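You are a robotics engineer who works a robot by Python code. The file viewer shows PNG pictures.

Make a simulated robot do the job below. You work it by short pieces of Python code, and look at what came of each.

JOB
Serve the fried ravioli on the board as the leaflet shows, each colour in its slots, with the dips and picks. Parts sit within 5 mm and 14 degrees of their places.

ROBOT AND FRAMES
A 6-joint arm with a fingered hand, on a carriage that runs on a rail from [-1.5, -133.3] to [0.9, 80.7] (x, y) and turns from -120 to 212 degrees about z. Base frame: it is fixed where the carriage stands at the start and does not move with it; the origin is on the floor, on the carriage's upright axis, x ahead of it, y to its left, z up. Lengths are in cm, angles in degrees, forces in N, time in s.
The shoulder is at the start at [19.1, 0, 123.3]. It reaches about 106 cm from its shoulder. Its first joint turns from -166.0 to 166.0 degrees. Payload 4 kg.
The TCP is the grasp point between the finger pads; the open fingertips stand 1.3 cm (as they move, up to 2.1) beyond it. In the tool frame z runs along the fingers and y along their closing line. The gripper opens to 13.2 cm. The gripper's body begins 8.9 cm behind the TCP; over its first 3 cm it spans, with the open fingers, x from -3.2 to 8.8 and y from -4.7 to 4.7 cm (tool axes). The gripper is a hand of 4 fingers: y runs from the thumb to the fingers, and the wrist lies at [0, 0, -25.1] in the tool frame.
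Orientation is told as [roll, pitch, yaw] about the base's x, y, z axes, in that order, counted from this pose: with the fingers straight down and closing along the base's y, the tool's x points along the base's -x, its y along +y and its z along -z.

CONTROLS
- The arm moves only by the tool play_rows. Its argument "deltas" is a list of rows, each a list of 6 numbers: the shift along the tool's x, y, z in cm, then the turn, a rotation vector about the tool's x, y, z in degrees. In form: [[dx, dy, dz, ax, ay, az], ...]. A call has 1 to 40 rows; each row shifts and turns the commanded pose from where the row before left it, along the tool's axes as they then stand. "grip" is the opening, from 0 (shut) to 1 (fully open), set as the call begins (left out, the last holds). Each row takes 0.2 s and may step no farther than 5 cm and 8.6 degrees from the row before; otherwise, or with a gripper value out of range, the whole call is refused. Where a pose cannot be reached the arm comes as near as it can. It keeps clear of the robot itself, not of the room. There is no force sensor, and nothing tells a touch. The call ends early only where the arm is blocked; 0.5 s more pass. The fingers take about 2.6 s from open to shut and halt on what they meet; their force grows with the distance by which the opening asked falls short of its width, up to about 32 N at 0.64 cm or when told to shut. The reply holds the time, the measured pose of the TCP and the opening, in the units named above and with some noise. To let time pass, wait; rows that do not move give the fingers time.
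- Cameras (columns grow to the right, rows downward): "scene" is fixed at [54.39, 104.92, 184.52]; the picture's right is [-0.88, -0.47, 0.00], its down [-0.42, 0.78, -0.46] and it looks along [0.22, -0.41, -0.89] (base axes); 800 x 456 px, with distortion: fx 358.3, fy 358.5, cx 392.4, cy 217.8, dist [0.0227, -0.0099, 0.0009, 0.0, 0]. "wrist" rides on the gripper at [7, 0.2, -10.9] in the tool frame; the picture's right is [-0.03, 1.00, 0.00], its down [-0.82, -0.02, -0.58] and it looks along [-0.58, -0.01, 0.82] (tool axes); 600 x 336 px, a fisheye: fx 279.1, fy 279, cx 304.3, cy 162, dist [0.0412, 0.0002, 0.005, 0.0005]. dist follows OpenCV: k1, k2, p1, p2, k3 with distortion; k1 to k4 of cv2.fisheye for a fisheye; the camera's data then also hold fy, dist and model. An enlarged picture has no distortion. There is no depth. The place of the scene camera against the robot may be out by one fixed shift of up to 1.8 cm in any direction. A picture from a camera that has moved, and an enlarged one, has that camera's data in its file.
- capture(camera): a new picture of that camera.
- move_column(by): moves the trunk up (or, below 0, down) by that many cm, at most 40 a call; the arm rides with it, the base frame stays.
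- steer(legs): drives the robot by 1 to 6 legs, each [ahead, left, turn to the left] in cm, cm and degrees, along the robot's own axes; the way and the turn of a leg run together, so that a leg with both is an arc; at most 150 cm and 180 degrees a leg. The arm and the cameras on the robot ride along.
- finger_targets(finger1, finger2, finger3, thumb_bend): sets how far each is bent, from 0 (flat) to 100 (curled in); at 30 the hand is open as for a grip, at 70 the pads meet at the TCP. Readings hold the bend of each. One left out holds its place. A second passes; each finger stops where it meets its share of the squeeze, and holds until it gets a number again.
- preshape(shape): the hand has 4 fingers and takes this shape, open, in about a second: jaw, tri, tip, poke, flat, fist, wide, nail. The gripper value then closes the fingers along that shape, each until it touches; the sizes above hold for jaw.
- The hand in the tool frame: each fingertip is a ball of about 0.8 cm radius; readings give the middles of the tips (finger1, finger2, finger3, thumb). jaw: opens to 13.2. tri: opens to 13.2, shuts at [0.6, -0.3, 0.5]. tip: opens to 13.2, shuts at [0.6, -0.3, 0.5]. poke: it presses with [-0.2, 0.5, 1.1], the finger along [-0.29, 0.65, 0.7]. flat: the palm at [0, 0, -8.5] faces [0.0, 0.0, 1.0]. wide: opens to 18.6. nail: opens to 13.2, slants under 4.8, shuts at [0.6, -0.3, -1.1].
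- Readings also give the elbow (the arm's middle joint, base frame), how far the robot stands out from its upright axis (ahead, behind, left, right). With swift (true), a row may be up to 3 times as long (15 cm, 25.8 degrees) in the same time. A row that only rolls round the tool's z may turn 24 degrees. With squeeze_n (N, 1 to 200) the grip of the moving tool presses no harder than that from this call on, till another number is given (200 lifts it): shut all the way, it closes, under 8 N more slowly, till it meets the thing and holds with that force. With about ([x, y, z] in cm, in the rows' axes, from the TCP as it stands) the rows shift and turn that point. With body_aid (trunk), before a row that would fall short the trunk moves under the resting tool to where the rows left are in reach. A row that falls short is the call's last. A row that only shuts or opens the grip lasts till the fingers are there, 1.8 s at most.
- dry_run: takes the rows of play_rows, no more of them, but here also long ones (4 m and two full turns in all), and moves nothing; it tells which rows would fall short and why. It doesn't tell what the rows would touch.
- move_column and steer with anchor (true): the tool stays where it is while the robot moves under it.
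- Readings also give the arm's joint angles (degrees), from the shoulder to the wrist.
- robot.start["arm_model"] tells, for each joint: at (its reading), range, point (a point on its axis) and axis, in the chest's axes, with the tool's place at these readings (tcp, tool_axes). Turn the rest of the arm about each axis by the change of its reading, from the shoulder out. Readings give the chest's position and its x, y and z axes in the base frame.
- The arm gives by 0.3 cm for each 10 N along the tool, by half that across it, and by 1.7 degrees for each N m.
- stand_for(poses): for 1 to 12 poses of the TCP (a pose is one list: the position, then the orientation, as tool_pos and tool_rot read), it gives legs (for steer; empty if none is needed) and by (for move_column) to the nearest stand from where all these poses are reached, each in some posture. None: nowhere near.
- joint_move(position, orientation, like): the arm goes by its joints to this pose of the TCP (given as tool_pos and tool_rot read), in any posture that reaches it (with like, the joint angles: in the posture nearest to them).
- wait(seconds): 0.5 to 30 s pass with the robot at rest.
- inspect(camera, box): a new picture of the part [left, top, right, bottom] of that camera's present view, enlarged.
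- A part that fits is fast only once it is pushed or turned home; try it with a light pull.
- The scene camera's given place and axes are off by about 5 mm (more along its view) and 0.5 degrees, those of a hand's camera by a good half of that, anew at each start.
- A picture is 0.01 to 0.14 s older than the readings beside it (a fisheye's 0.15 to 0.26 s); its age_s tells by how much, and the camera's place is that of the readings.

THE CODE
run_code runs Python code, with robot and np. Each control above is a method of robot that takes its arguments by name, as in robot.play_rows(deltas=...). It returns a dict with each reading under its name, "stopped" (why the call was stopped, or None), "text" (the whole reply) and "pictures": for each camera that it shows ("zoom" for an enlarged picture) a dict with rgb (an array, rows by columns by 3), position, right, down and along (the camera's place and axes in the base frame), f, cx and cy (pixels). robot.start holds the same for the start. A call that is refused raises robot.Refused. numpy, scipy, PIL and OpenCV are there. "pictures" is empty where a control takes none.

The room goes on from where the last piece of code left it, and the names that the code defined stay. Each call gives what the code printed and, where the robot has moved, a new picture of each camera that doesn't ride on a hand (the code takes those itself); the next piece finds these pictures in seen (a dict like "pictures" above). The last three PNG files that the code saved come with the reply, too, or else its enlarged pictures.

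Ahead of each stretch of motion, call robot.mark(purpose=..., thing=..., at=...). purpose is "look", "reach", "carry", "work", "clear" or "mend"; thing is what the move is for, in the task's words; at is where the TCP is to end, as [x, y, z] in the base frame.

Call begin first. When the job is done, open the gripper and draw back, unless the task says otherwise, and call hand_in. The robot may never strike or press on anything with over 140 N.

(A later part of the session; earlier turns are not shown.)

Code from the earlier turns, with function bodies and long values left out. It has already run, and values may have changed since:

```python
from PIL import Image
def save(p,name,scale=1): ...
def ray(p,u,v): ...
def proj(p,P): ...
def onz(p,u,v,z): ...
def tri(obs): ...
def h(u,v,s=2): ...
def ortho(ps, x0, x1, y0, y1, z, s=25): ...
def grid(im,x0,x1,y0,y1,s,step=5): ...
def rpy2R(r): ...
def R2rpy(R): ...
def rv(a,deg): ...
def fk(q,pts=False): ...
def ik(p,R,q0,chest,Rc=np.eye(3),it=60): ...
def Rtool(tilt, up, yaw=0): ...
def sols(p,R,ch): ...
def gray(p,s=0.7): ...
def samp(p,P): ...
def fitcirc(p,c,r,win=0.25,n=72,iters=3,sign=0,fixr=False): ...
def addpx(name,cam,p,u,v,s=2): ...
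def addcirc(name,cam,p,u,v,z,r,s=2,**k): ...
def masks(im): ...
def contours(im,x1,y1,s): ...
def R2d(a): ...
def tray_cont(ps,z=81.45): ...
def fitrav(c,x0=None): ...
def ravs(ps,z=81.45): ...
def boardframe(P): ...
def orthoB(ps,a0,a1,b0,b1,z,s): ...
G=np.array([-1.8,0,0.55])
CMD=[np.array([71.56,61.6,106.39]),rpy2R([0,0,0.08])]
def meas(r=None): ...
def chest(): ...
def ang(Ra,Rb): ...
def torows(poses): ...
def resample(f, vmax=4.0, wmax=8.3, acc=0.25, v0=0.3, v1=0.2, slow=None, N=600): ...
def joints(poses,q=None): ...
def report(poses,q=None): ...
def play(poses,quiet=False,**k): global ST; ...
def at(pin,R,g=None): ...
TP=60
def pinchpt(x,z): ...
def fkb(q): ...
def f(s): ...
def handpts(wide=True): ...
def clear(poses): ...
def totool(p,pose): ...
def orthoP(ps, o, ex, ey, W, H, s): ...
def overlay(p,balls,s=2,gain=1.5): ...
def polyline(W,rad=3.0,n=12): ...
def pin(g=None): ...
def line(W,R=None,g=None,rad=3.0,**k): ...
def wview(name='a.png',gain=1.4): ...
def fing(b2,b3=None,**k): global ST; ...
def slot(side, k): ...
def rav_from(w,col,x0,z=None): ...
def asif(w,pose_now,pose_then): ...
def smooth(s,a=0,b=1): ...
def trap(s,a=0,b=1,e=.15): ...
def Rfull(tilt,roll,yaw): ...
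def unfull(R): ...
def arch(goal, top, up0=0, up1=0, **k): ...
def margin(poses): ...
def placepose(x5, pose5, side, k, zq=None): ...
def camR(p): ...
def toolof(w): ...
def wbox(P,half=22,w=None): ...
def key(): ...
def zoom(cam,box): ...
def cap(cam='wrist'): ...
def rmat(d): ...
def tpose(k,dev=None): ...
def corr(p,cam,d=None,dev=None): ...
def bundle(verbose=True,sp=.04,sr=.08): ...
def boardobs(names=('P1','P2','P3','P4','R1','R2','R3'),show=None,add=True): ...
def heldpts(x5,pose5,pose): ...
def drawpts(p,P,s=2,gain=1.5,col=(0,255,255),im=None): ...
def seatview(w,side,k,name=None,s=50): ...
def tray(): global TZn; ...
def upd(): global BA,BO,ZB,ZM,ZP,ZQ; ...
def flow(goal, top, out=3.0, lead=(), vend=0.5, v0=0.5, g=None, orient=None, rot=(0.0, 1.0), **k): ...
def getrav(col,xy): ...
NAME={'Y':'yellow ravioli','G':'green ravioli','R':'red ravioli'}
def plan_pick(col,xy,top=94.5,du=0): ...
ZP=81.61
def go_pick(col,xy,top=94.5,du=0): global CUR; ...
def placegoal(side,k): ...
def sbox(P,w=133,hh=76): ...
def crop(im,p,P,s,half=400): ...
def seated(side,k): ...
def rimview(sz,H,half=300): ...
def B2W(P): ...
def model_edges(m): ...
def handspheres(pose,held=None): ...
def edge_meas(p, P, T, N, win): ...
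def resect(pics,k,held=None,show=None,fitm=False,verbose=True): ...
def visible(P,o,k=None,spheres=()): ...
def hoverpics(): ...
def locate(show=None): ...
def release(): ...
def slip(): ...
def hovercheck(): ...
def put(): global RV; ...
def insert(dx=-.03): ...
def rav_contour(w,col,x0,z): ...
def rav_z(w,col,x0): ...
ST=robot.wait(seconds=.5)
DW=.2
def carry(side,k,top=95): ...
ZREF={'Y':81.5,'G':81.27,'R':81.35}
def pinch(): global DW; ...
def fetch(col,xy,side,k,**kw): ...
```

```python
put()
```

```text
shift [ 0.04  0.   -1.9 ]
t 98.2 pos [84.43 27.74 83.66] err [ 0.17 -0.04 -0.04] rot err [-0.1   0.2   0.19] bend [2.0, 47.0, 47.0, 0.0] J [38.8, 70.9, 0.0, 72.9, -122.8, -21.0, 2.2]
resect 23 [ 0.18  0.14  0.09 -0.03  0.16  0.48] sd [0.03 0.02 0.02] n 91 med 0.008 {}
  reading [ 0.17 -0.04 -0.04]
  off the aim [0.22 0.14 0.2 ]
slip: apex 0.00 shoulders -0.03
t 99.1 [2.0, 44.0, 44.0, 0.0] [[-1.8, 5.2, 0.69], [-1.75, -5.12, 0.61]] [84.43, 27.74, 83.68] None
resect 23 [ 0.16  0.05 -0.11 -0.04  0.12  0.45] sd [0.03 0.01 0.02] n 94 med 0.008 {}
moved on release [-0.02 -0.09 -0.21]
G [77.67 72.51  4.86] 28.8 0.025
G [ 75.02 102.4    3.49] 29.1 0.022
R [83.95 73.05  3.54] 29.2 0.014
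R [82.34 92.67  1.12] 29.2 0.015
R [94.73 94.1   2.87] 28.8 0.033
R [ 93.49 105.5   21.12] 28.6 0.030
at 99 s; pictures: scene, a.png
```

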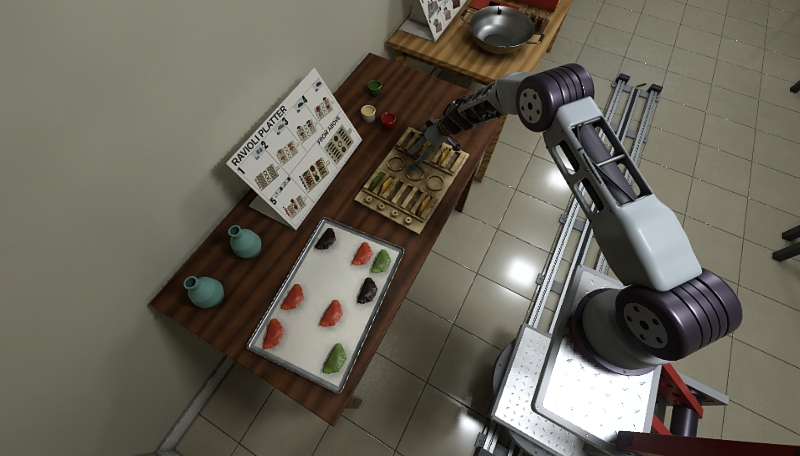

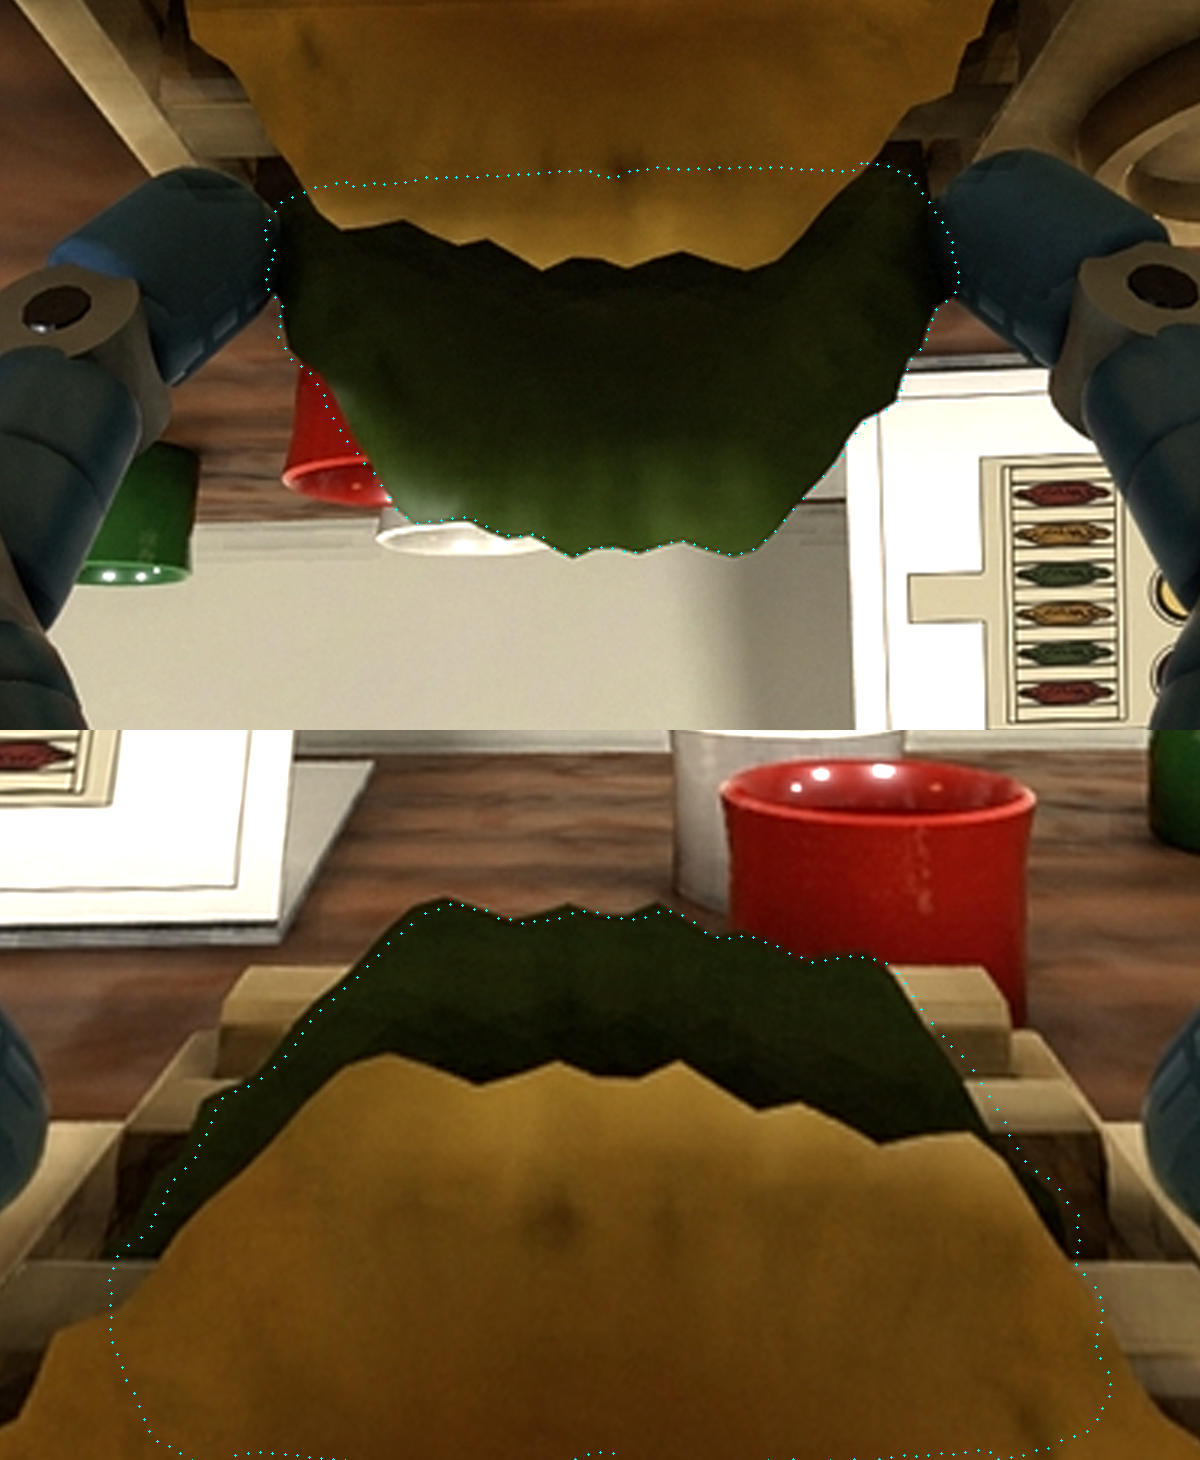

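```python
ZREF['G']=81.38
fetch('G',[77.7,72.5],-1,4)
```

```text
28 rows; jmin [  -1.   48.   74. -123.  -77.    1.] jmax [ 39.  71. 132.  -3. -20.  89.] max step [ 3.  4.  5. 11.  4.  8.] err 0.001
margin [ 0.1  1.6  4.2  2.7  3.2  1.8  1.9  1.8  4.2  4.1  4.1  1.6  3.9  4.   5.7  5.2  5.3  5.5  5.1  4.6  4.2  3.8  3.4  1.7 -0.2 -1.5 -1.9 -1.9]
t 105.1 pos [77.27 72.54 83.37] err [ 0.1   0.07 -0.07] rot err [0.03 0.2  0.53] bend [2.0, 44.0, 44.0, 0.0] J [-0.8, 70.8, 0.0, 123.8, -3.9, -74.4, 88.8]
planned [77.67 72.51  4.86] seen [77.76 72.59  4.64] e 0.029 a 28.9 pinch in ravioli frame [-1.02 -0.07]
t 106.0 [2.0, 47.0, 47.0, 0.0] [[-1.72, 4.55, 0.61], [-1.79, -4.57, 0.67]] [77.26, 72.53, 83.37] None
held [77.56 72.53  4.67] e 0.038 a 27.7 pinch [-0.82 -0.03] gap 9.12 zfit 81.16 DW 0.44 0.20
goal [76.8  28.14 83.6 ] [30.   -0.38 -3.02]
28 rows; jmin [  -1.   46.   90. -103.  -75.  -26.] jmax [ 43.  70. 131.  -3. -19.  89.] max step [3. 4. 3. 8. 4. 8.] err 0.001
margin 2.8
t 111.8 pos [77.   27.96 85.63] err [ 0.2  -0.18  0.03] rot err [-0.24  0.01  0.04] bend [2.0, 47.0, 47.0, 0.0] J [42.8, 63.3, 0.0, 89.0, -100.8, -18.8, -24.8]
resect 25 [ 0.15 -0.09  0.06 -0.3  -0.    0.24] sd [0.01 0.01 0.01] n 152 med 0.008 {}
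  reading [ 0.2  -0.18  0.03]
slip: apex -0.08 shoulders -0.10
at 112 s; pictures: scene, a.png, b.png
```

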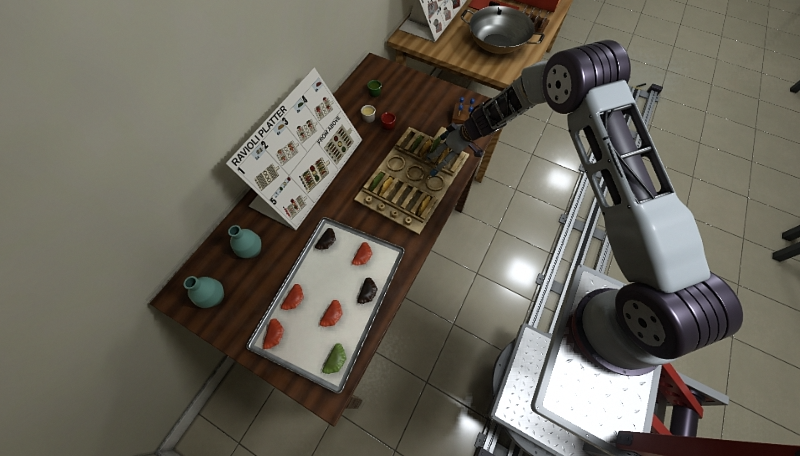

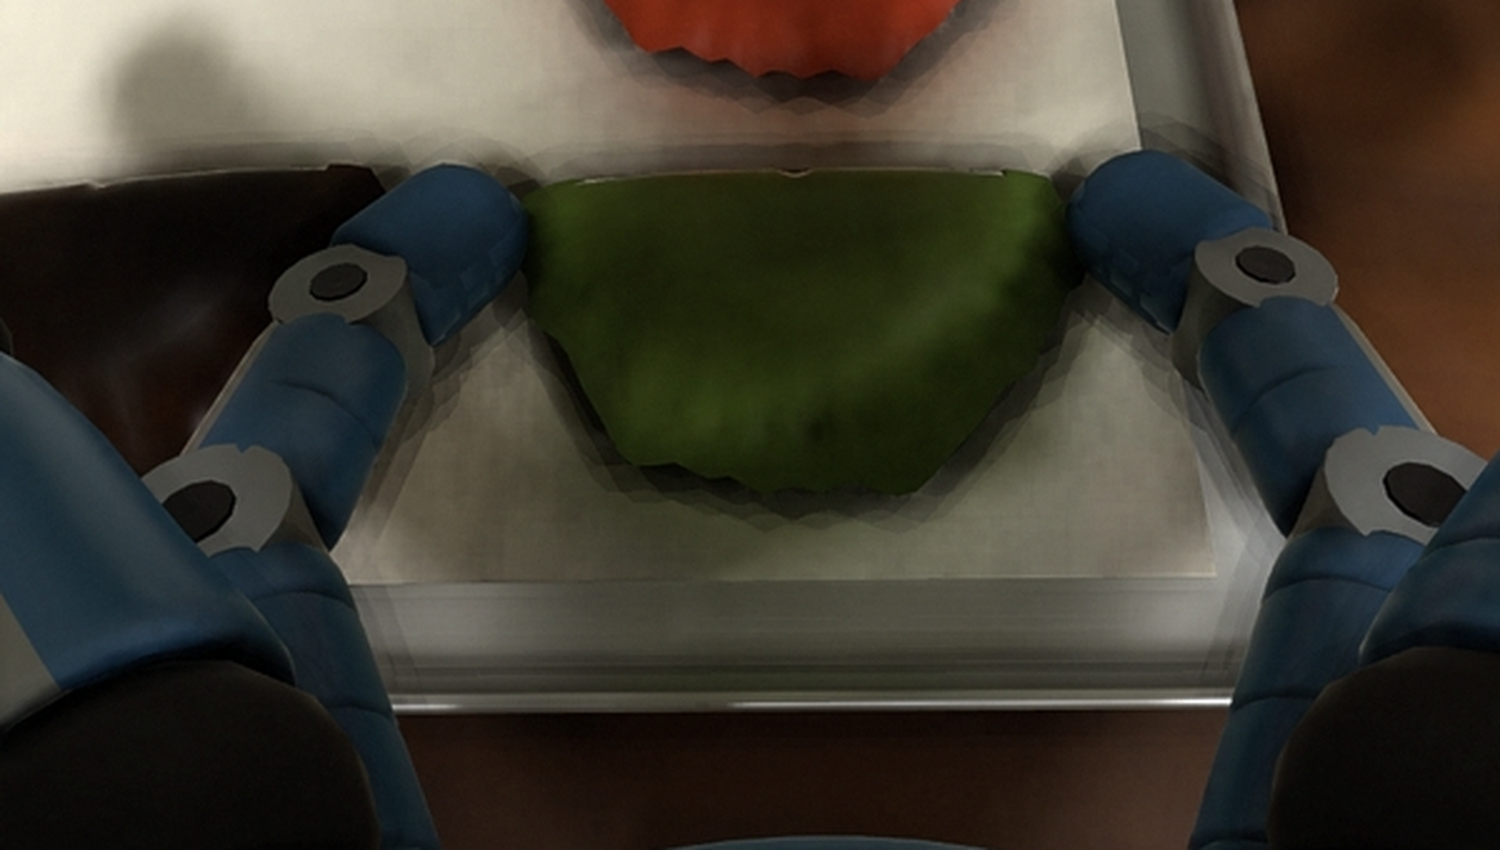

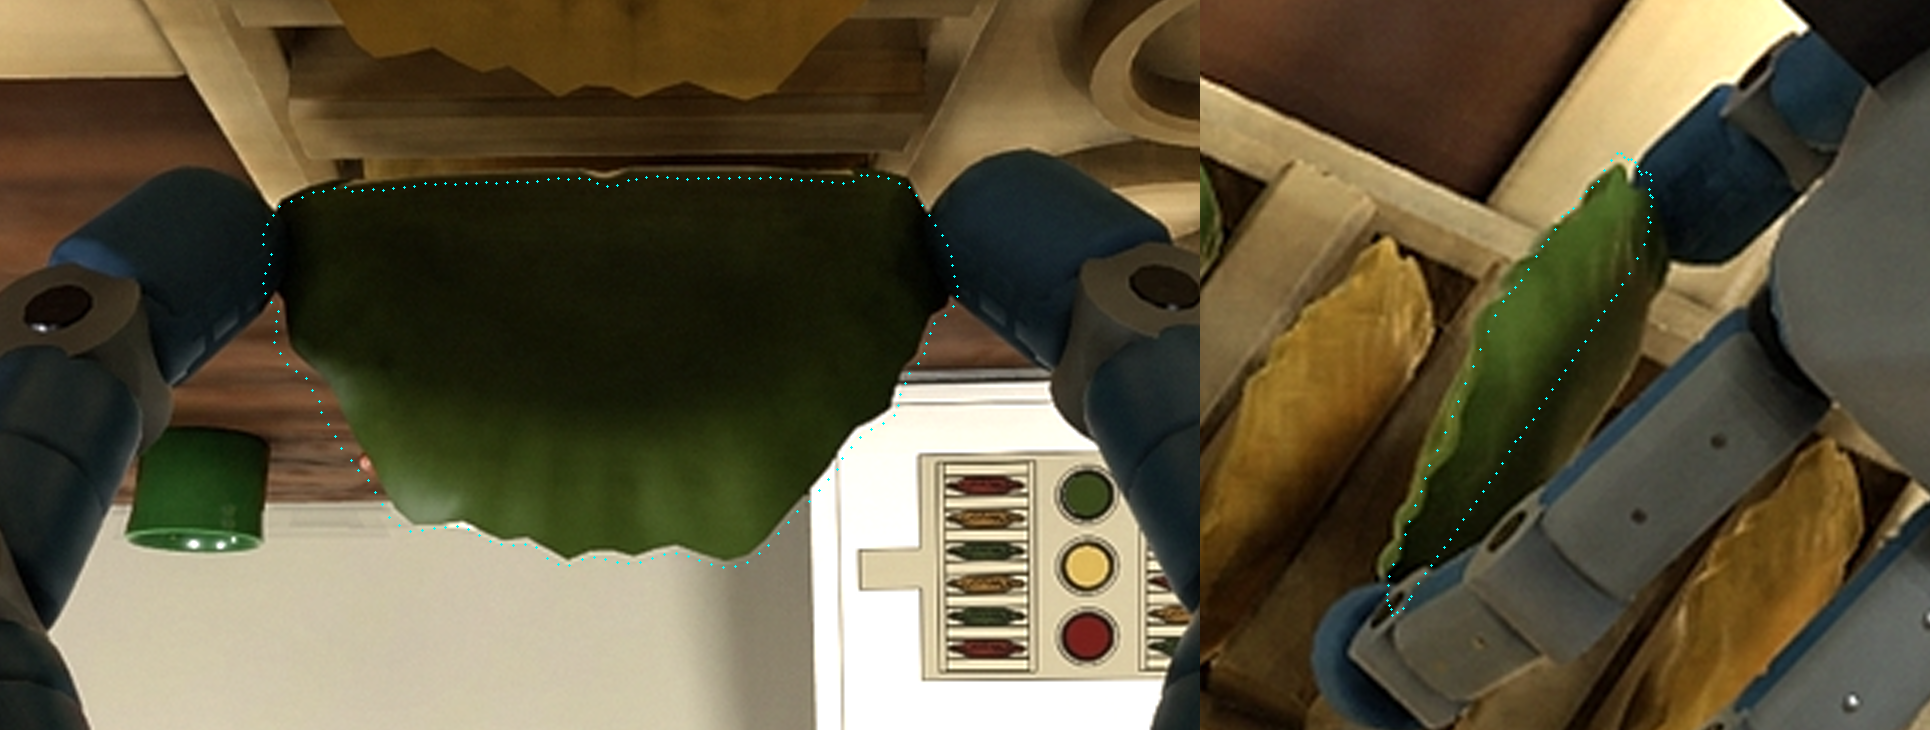

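```python
put()
```

```text
shift [-0.18  0.07 -2.03]
t 113.2 pos [76.86 28.15 83.5 ] err [ 0.24 -0.06 -0.06] rot err [-0.24  0.01  0.04] bend [2.0, 47.0, 47.0, 0.0] J [42.8, 65.6, 0.0, 88.1, -96.6, -18.6, -29.2]
resect 26 [ 0.16 -0.04 -0.02 -0.2  -0.02  0.22] sd [0.01 0.01 0.01] n 110 med 0.009 {}
  reading [ 0.24 -0.06 -0.06]
  off the aim [-0.01  0.03 -0.05]
slip: apex -0.08 shoulders -0.10
t 114.3 [2.0, 44.0, 44.0, 0.0] [[-1.8, 5.15, 0.54], [-1.85, -5.04, 0.57]] [76.86, 28.17, 83.49] None
resect 26 [ 0.17 -0.05 -0.14 -0.22  0.05  0.15] sd [0.01 0.01 0.01] n 115 med 0.008 {}
moved on release [ 0.01 -0.01 -0.12]
G [ 75.03 102.39   3.48] 29.1 0.022
R [83.95 73.05  3.48] 29.2 0.013
R [82.34 92.67  1.1 ] 29.2 0.015
R [94.73 94.1   2.9 ] 28.8 0.031
R [ 93.49 105.5   21.17] 28.6 0.031
at 114 s; pictures: scene, a.png
```

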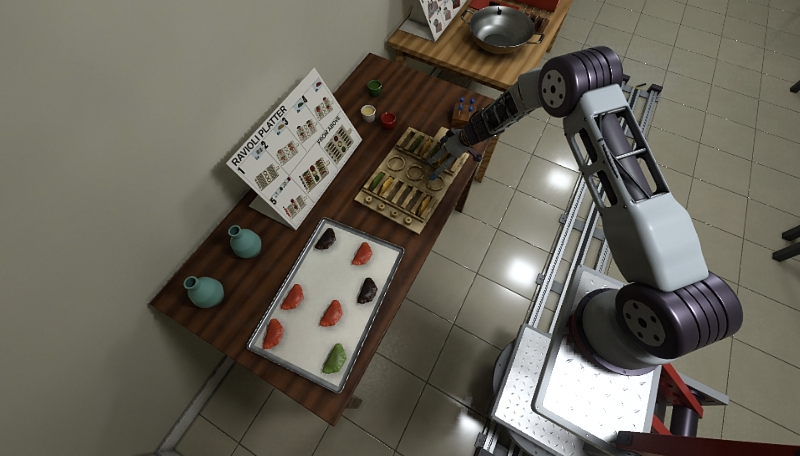

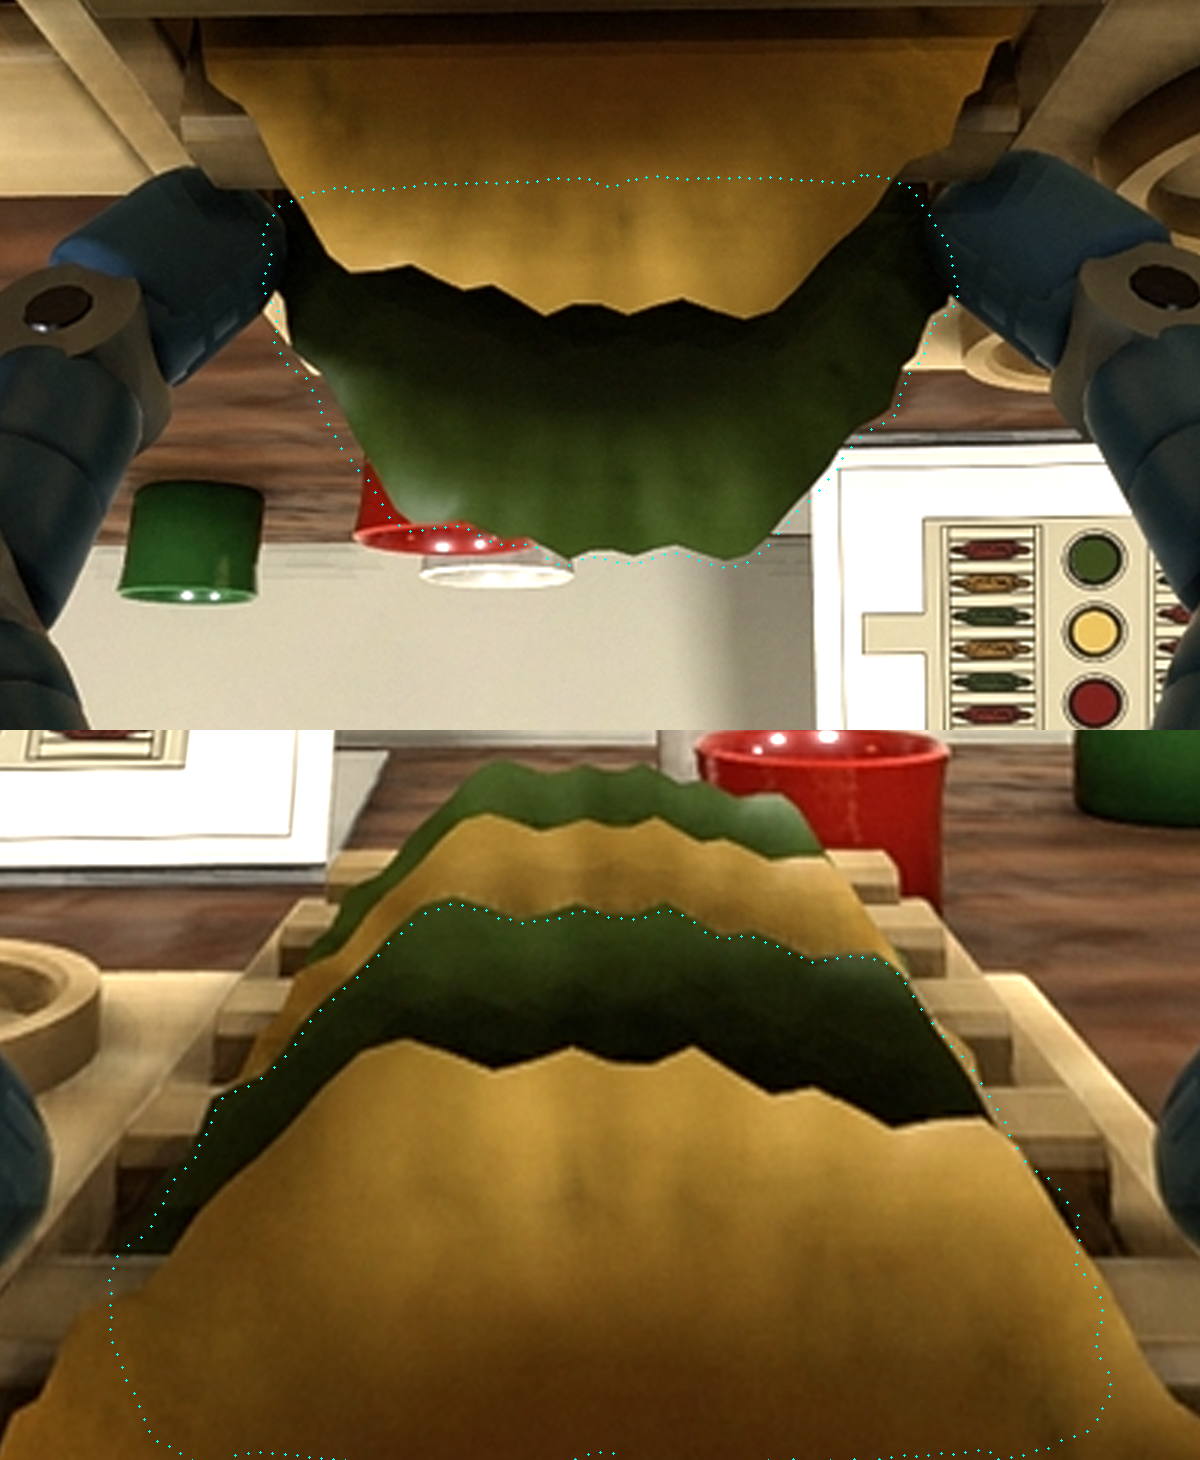

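```python
fetch('G',[75,102.4],1,5)
```

```text
30 rows; jmin [ -45.   45.   89. -100.  -61.  -29.] jmax [ 43.  71. 135.  41. -19.  91.] max step [ 6.  4.  5. 11.  3.  8.] err 0.001
margin [-0.2  1.3  4.1  2.6  3.1  1.8  4.3  4.2  6.7  4.3  4.3  6.6  6.5  5.   5.   5.   5.1  5.2  5.3  5.4  5.   4.6  4.2  3.8  3.3  1.7 -0.2 -1.5 -1.9 -1.9]
t 120.8 pos [ 74.41 102.33  83.07] err [-0.12 -0.03 -0.37] rot err [-0.05 -0.    0.23] bend [2.0, 44.0, 44.0, 0.0] J [-43.2, 71.0, 0.0, 109.3, 39.5, -60.2, 90.2]
planned [ 75.03 102.39   3.48] seen [ 75.29 102.43   3.32] e 0.046 a 30.3 pinch in ravioli frame [-1.19 -0.02]
t 121.8 [2.0, 46.0, 46.0, 0.0] [[-1.82, 4.66, 0.44], [-1.87, -4.69, 0.49]] [74.49, 102.34, 83.04] None
held [ 75.21 102.38   3.68] e 0.042 a 29.4 pinch [-1.1   0.03] gap 9.35 zfit 81.62 DW -0.02 -0.13
goal [74.56 49.12 83.6 ] [30.    0.4  -2.35]
28 rows; jmin [-43.  43. 110. -33. -60. -81.] jmax [ 26.  70. 134.  40. -21.  90.] max step [5. 4. 3. 5. 2. 9.] err 0.001
margin 3.1
t 127.9 pos [74.7  48.77 85.43] err [ 0.14 -0.35 -0.17] rot err [-0.2   0.01  0.19] bend [2.0, 46.0, 45.0, 0.0] J [25.9, 55.9, 0.0, 115.4, -31.5, -22.2, -80.9]
resect 28 [ 0.14 -0.25 -0.17 -0.24 -0.09  0.43] sd [0.01 0.01 0.01] n 141 med 0.011 {}
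  reading [ 0.14 -0.35 -0.17]
slip: apex 0.12 shoulders -0.08
at 128 s; pictures: scene, a.png, b.png
```

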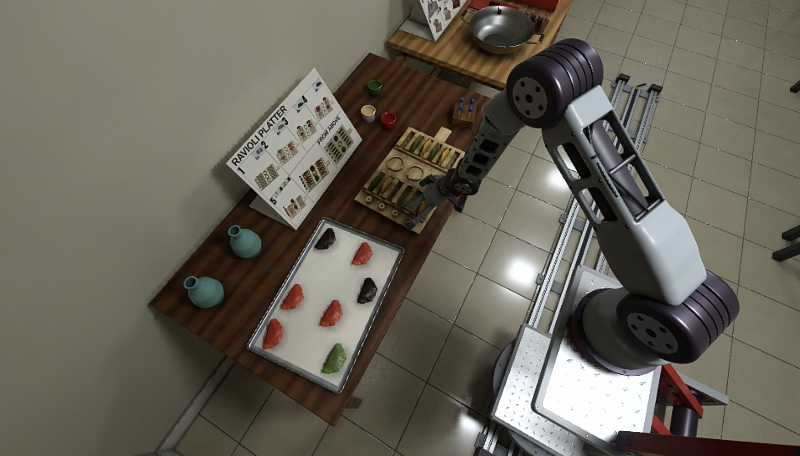

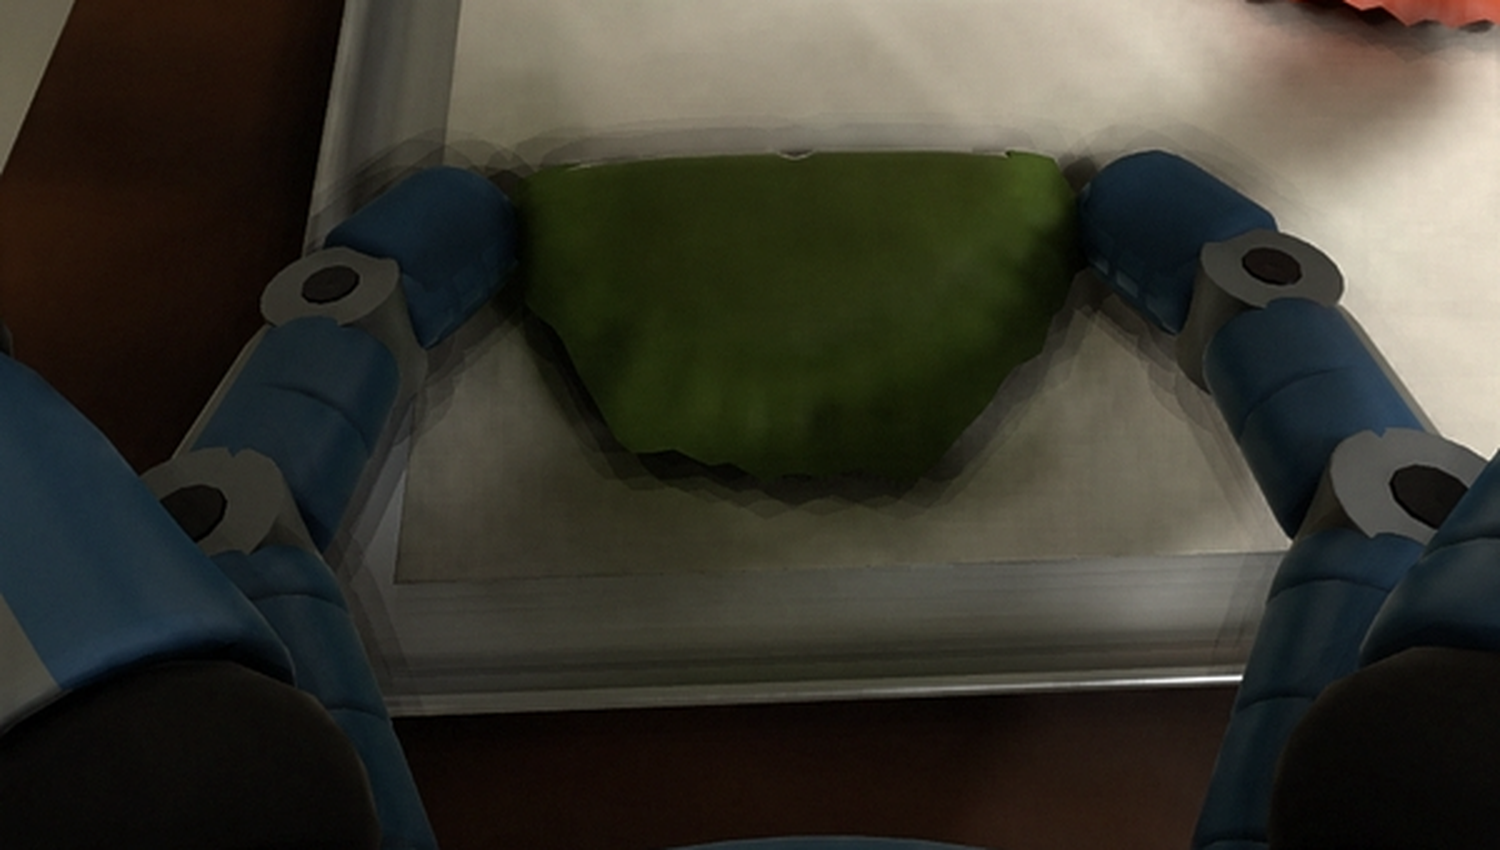

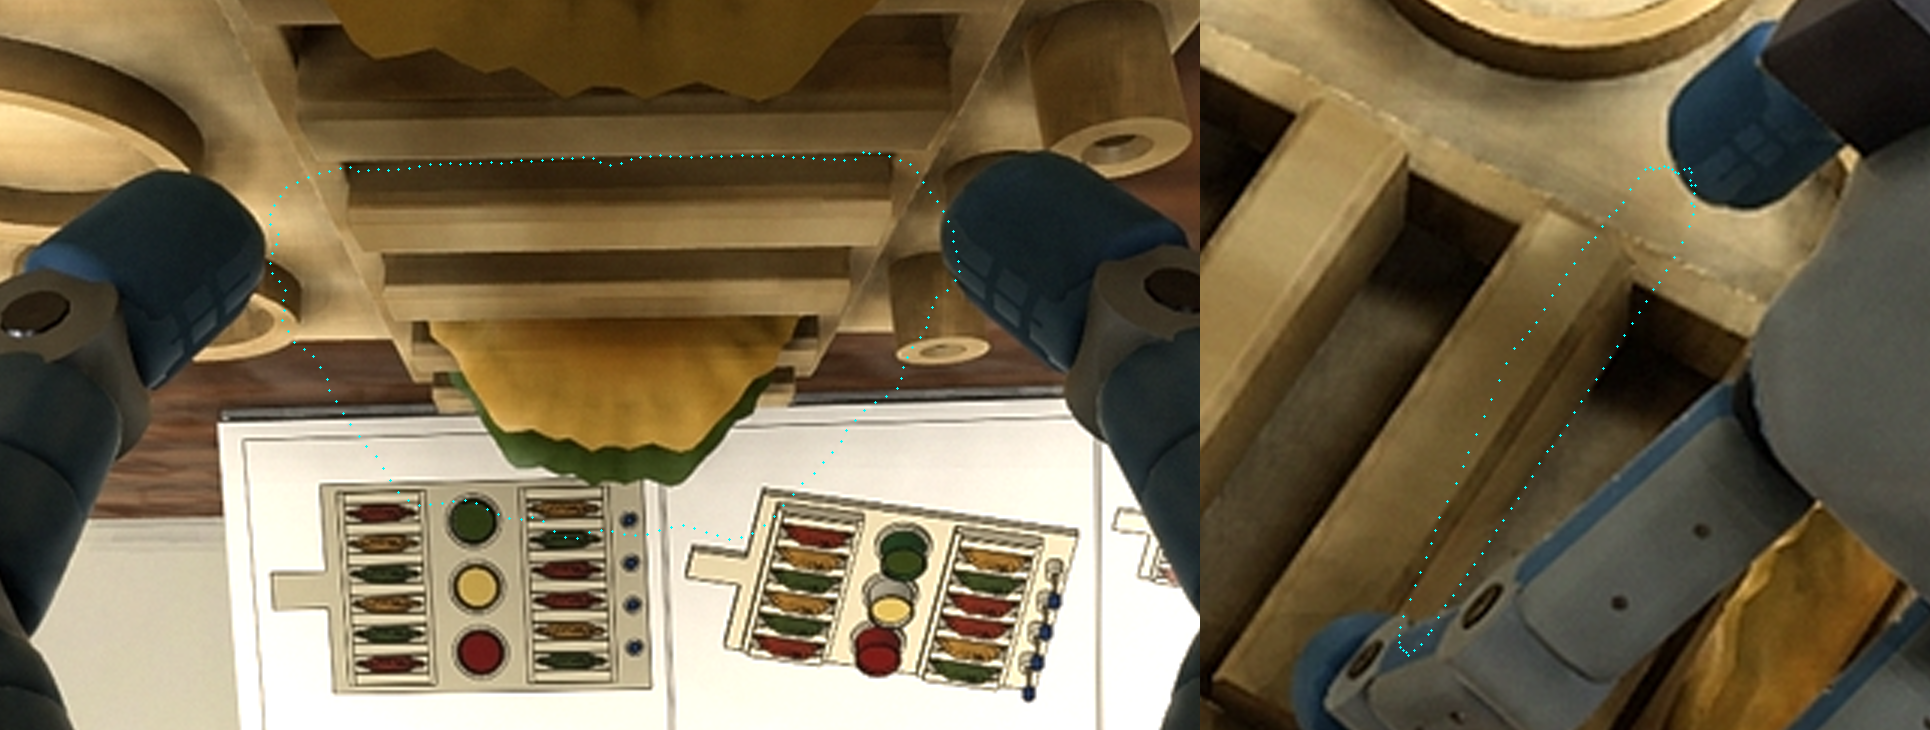

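```python
RV=tray()
robot.mark(purpose='mend',thing='green ravioli',at=[74.5,102.3,83.4])
fing(44.3)
def go_pick(col,xy,top=94.5,du=0,dz=0,purpose='reach',out=3.0):
    global CUR,ZP
    x=getrav(col,xy);R=Rtool(TP,1,x[2]);fw=np.r_[R2d(x[2])@[1,0],0];P=pinchpt(x,81.66+dz)+du*np.r_[R2d(x[2])@[0,1],0]
    path=flow(at(P,R),top,out=out,lead=[-1.6*fw+[0,0,3.5],-1.6*fw+[0,0,.2]],vend=.45);Q=report(path)
    m=margin(path);assert m[2:-6].min()>.8,m
    assert Q[:,7].max()<.05 and np.abs(np.diff(Q[:,:7],axis=0)).max()<20 and abs(Q[:,4]).max()<160
    robot.mark(purpose=purpose,thing=NAME[col],at=list(np.round(path[-1][0],1)))
    play(path+[path[-1]]);w=wview('a.png');x4,e,a,im=rav_from(corr(w,'w'),col,x)
    d=(pin()[:2]-x4[:2])@R2d(x4[2]);zr=(meas()[0]+meas()[1]@G)[2];zf=rav_z(corr(w,'w'),col,x4)[0][3]
    print('planned',x,'seen',x4,'e %.3f a %.1f'%(e,a),'pinch in ravioli frame',d,'pinch height read %.2f, by picture %.2f'%(zr,pin()[2]-(zf-81.45)-.05))
    CUR=dict(col=col,x=x4,d=d,e=e,im=im,zr=zr)
def pinch():
    global DW
    fing(52);w=wview('a.png');wc=corr(w,'w');x5,e,a,im=rav_from(wc,CUR['col'],CUR['x']);xz,ez=rav_z(wc,CUR['col'],x5)
    d=(pin()[:2]-x5[:2])@R2d(x5[2]);gap=ST['fingertips'][1][1]-ST['fingertips'][2][1];dz=(meas()[0]-CMD[0])[2]
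    d1=.22-(xz[3]-ZREF[CUR['col']]);d2=.22+dz+.05;DW=float(np.clip(.4*d1+.6*d2,-.2,.45))
    print('held',x5,'e %.3f a %.1f'%(e,a),'pinch',d,'gap %.2f'%gap,'zfit %.2f DW %.2f %.2f'%(xz[3],d1,d2));CUR.update(x5=x5,pose5=(CMD[0].copy(),CMD[1].copy()),w5=w,e5=e,gap=gap,d5=d)
    assert 8.9<gap<9.4 and e<.1 and min(ST['bend'][1:3])>=47
go_pick('G',[75,102.4],dz=.25,purpose='mend',out=1.5)
```

```text
G [ 75.04 102.41   3.73] 29.1 0.024
R [83.95 73.05  3.49] 29.2 0.013
R [82.34 92.67  1.09] 29.2 0.015
R [94.73 94.1   2.9 ] 28.9 0.031
R [ 93.5  105.5   21.17] 28.6 0.030
t 128.7 [2.0, 44.0, 44.0, 0.0] [[-1.83, 5.15, 0.63], [-1.85, -5.02, 0.54]] [74.69, 48.76, 85.44] None
28 rows; jmin [-45.  44. 110. -33. -61. -80.] jmax [ 26.  70. 135.  41. -21.  91.] max step [5. 3. 2. 5. 3. 9.] err 0.001
t 134.6 pos [ 74.59 102.09  83.34] err [ 0.05 -0.29 -0.4 ] rot err [-0.06  0.1   0.28] bend [2.0, 44.0, 44.0, 0.0] J [-42.9, 70.5, 0.0, 109.7, 39.0, -60.1, 90.2]
planned [ 75.04 102.41   3.73] seen [ 75.64 102.49   3.59] e 0.039 a 30.1 pinch in ravioli frame [-1.53 -0.04] pinch height read 81.51, by picture 81.68
at 135 s; pictures: scene, a.png
```

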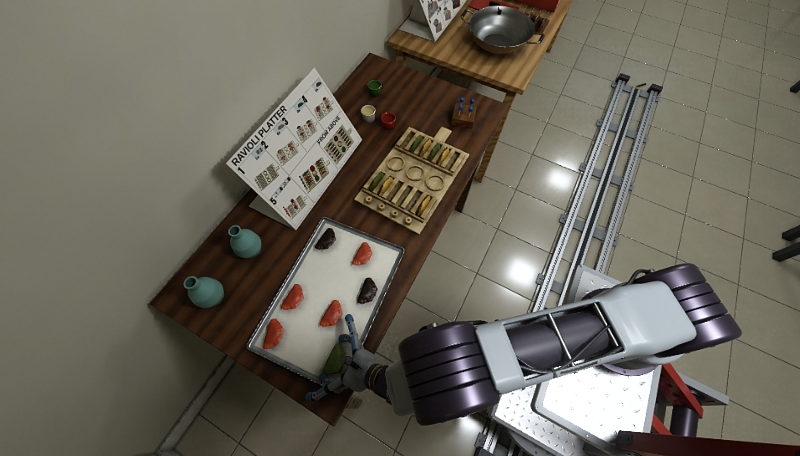

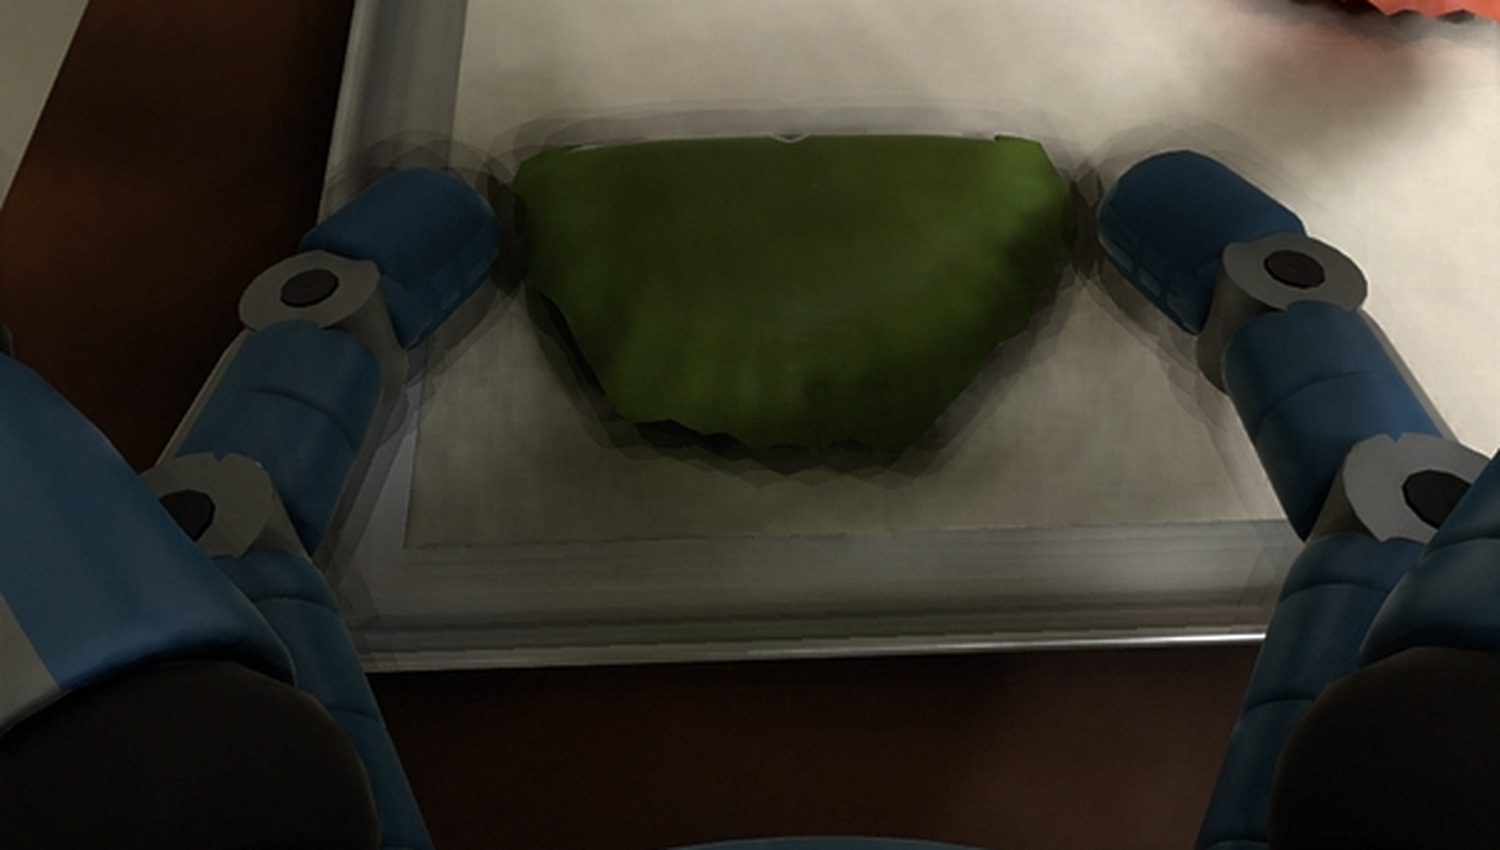

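```python
def relook():
    w=wview('a.png');xz,e=rav_z(corr(w,'w'),CUR['col'],CUR['x']);d=(pin()[:2]-xz[:2])@R2d(xz[2])
    x4=rav_from(corr(w,'w'),CUR['col'],CUR['x'])[0];CUR['x']=x4
    print('seen',x4,xz,'e %.3f'%e,'pinch',(pin()[:2]-x4[:2])@R2d(x4[2]),'with height',d,'reading',meas()[0]-CMD[0]);return d
ST=robot.wait(seconds=.5);d=relook()
```

```text
seen [ 75.21 102.53   3.41] [ 75.12 102.56   3.4   81.65] e 0.020 pinch [-1.1  -0.11] with height [-1.01 -0.15] reading [-0.   -0.26 -0.39]
at 135 s; pictures: scene, a.png
```

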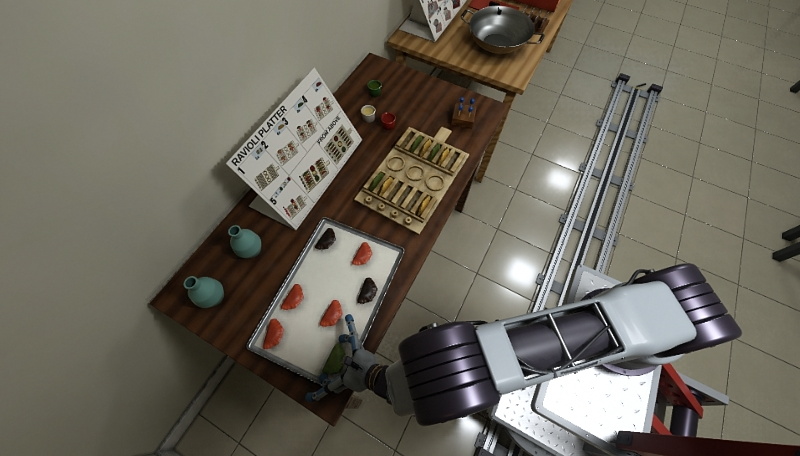

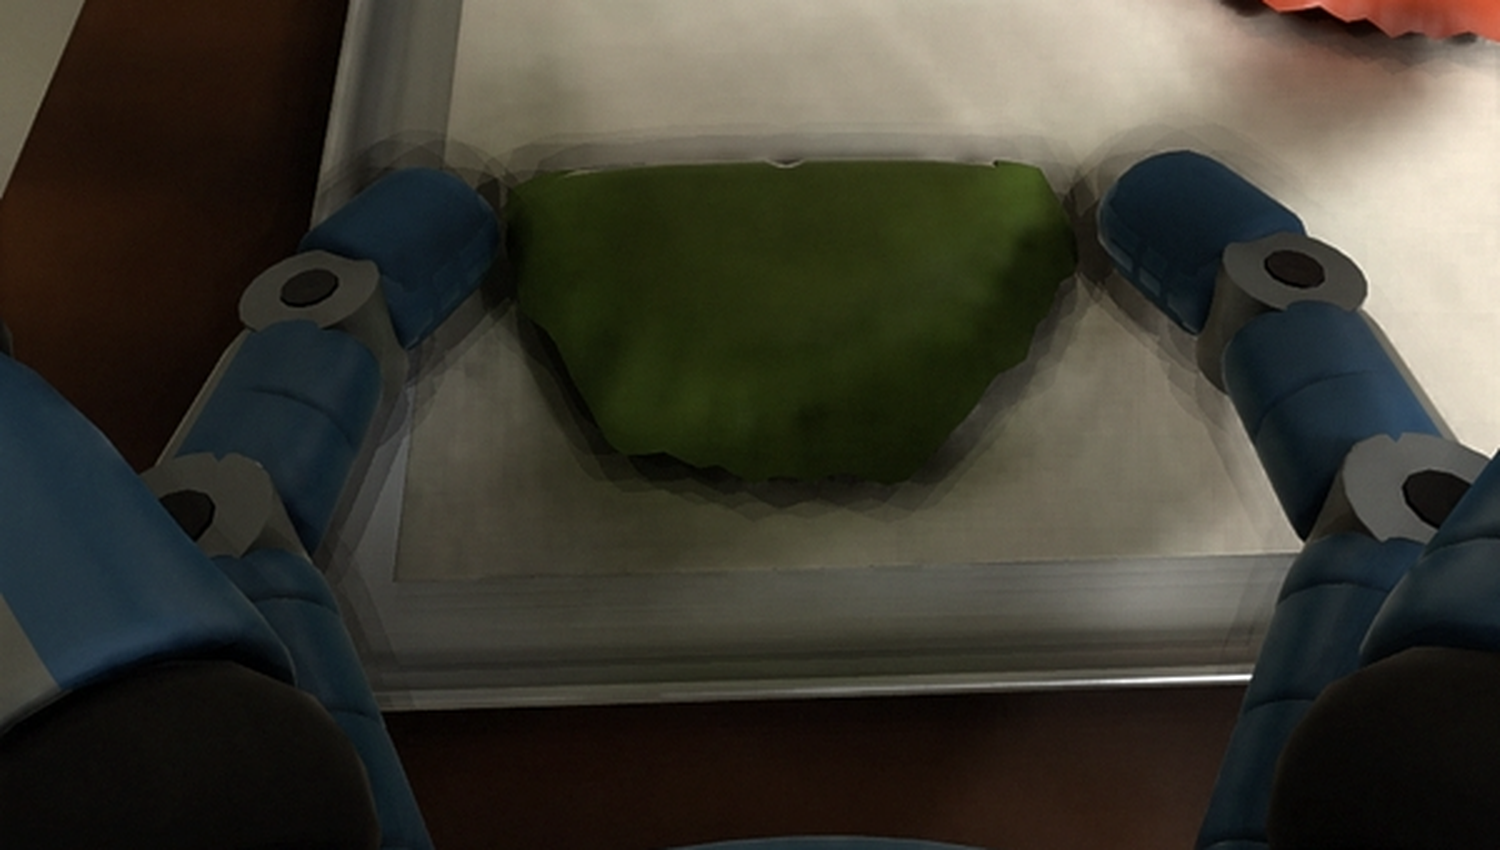

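```python
pinch();carry(1,5)
```

```text
t 136.0 [2.0, 47.0, 47.0, 0.0] [[-1.8, 4.65, 0.54], [-1.83, -4.47, 0.52]] [74.54, 102.12, 83.35] None
held [ 75.24 102.39   3.19] e 0.040 a 28.9 pinch [-1.12  0.03] gap 9.12 zfit 81.59 DW 0.01 -0.12
goal [74.25 49.12 83.6 ] [30.   -1.08 -3.63]
28 rows; jmin [-43.  44. 110. -30. -60. -84.] jmax [ 26.  69. 134.  40. -22.  90.] max step [5. 4. 3. 5. 2. 9.] err 0.001
margin 3.3
t 141.8 pos [74.5  48.88 85.44] err [ 0.25 -0.24 -0.16] rot err [-0.32  0.21  0.19] bend [2.0, 47.0, 47.0, 0.0] J [25.6, 55.7, 0.0, 116.0, -28.5, -22.3, -83.9]
resect 30 [ 0.13 -0.1   0.12 -0.39  0.01  0.52] sd [0.01 0.01 0.01] n 150 med 0.010 {}
  reading [ 0.25 -0.24 -0.16]
slip: apex 0.03 shoulders -0.03
at 142 s; pictures: scene, a.png, b.png
```

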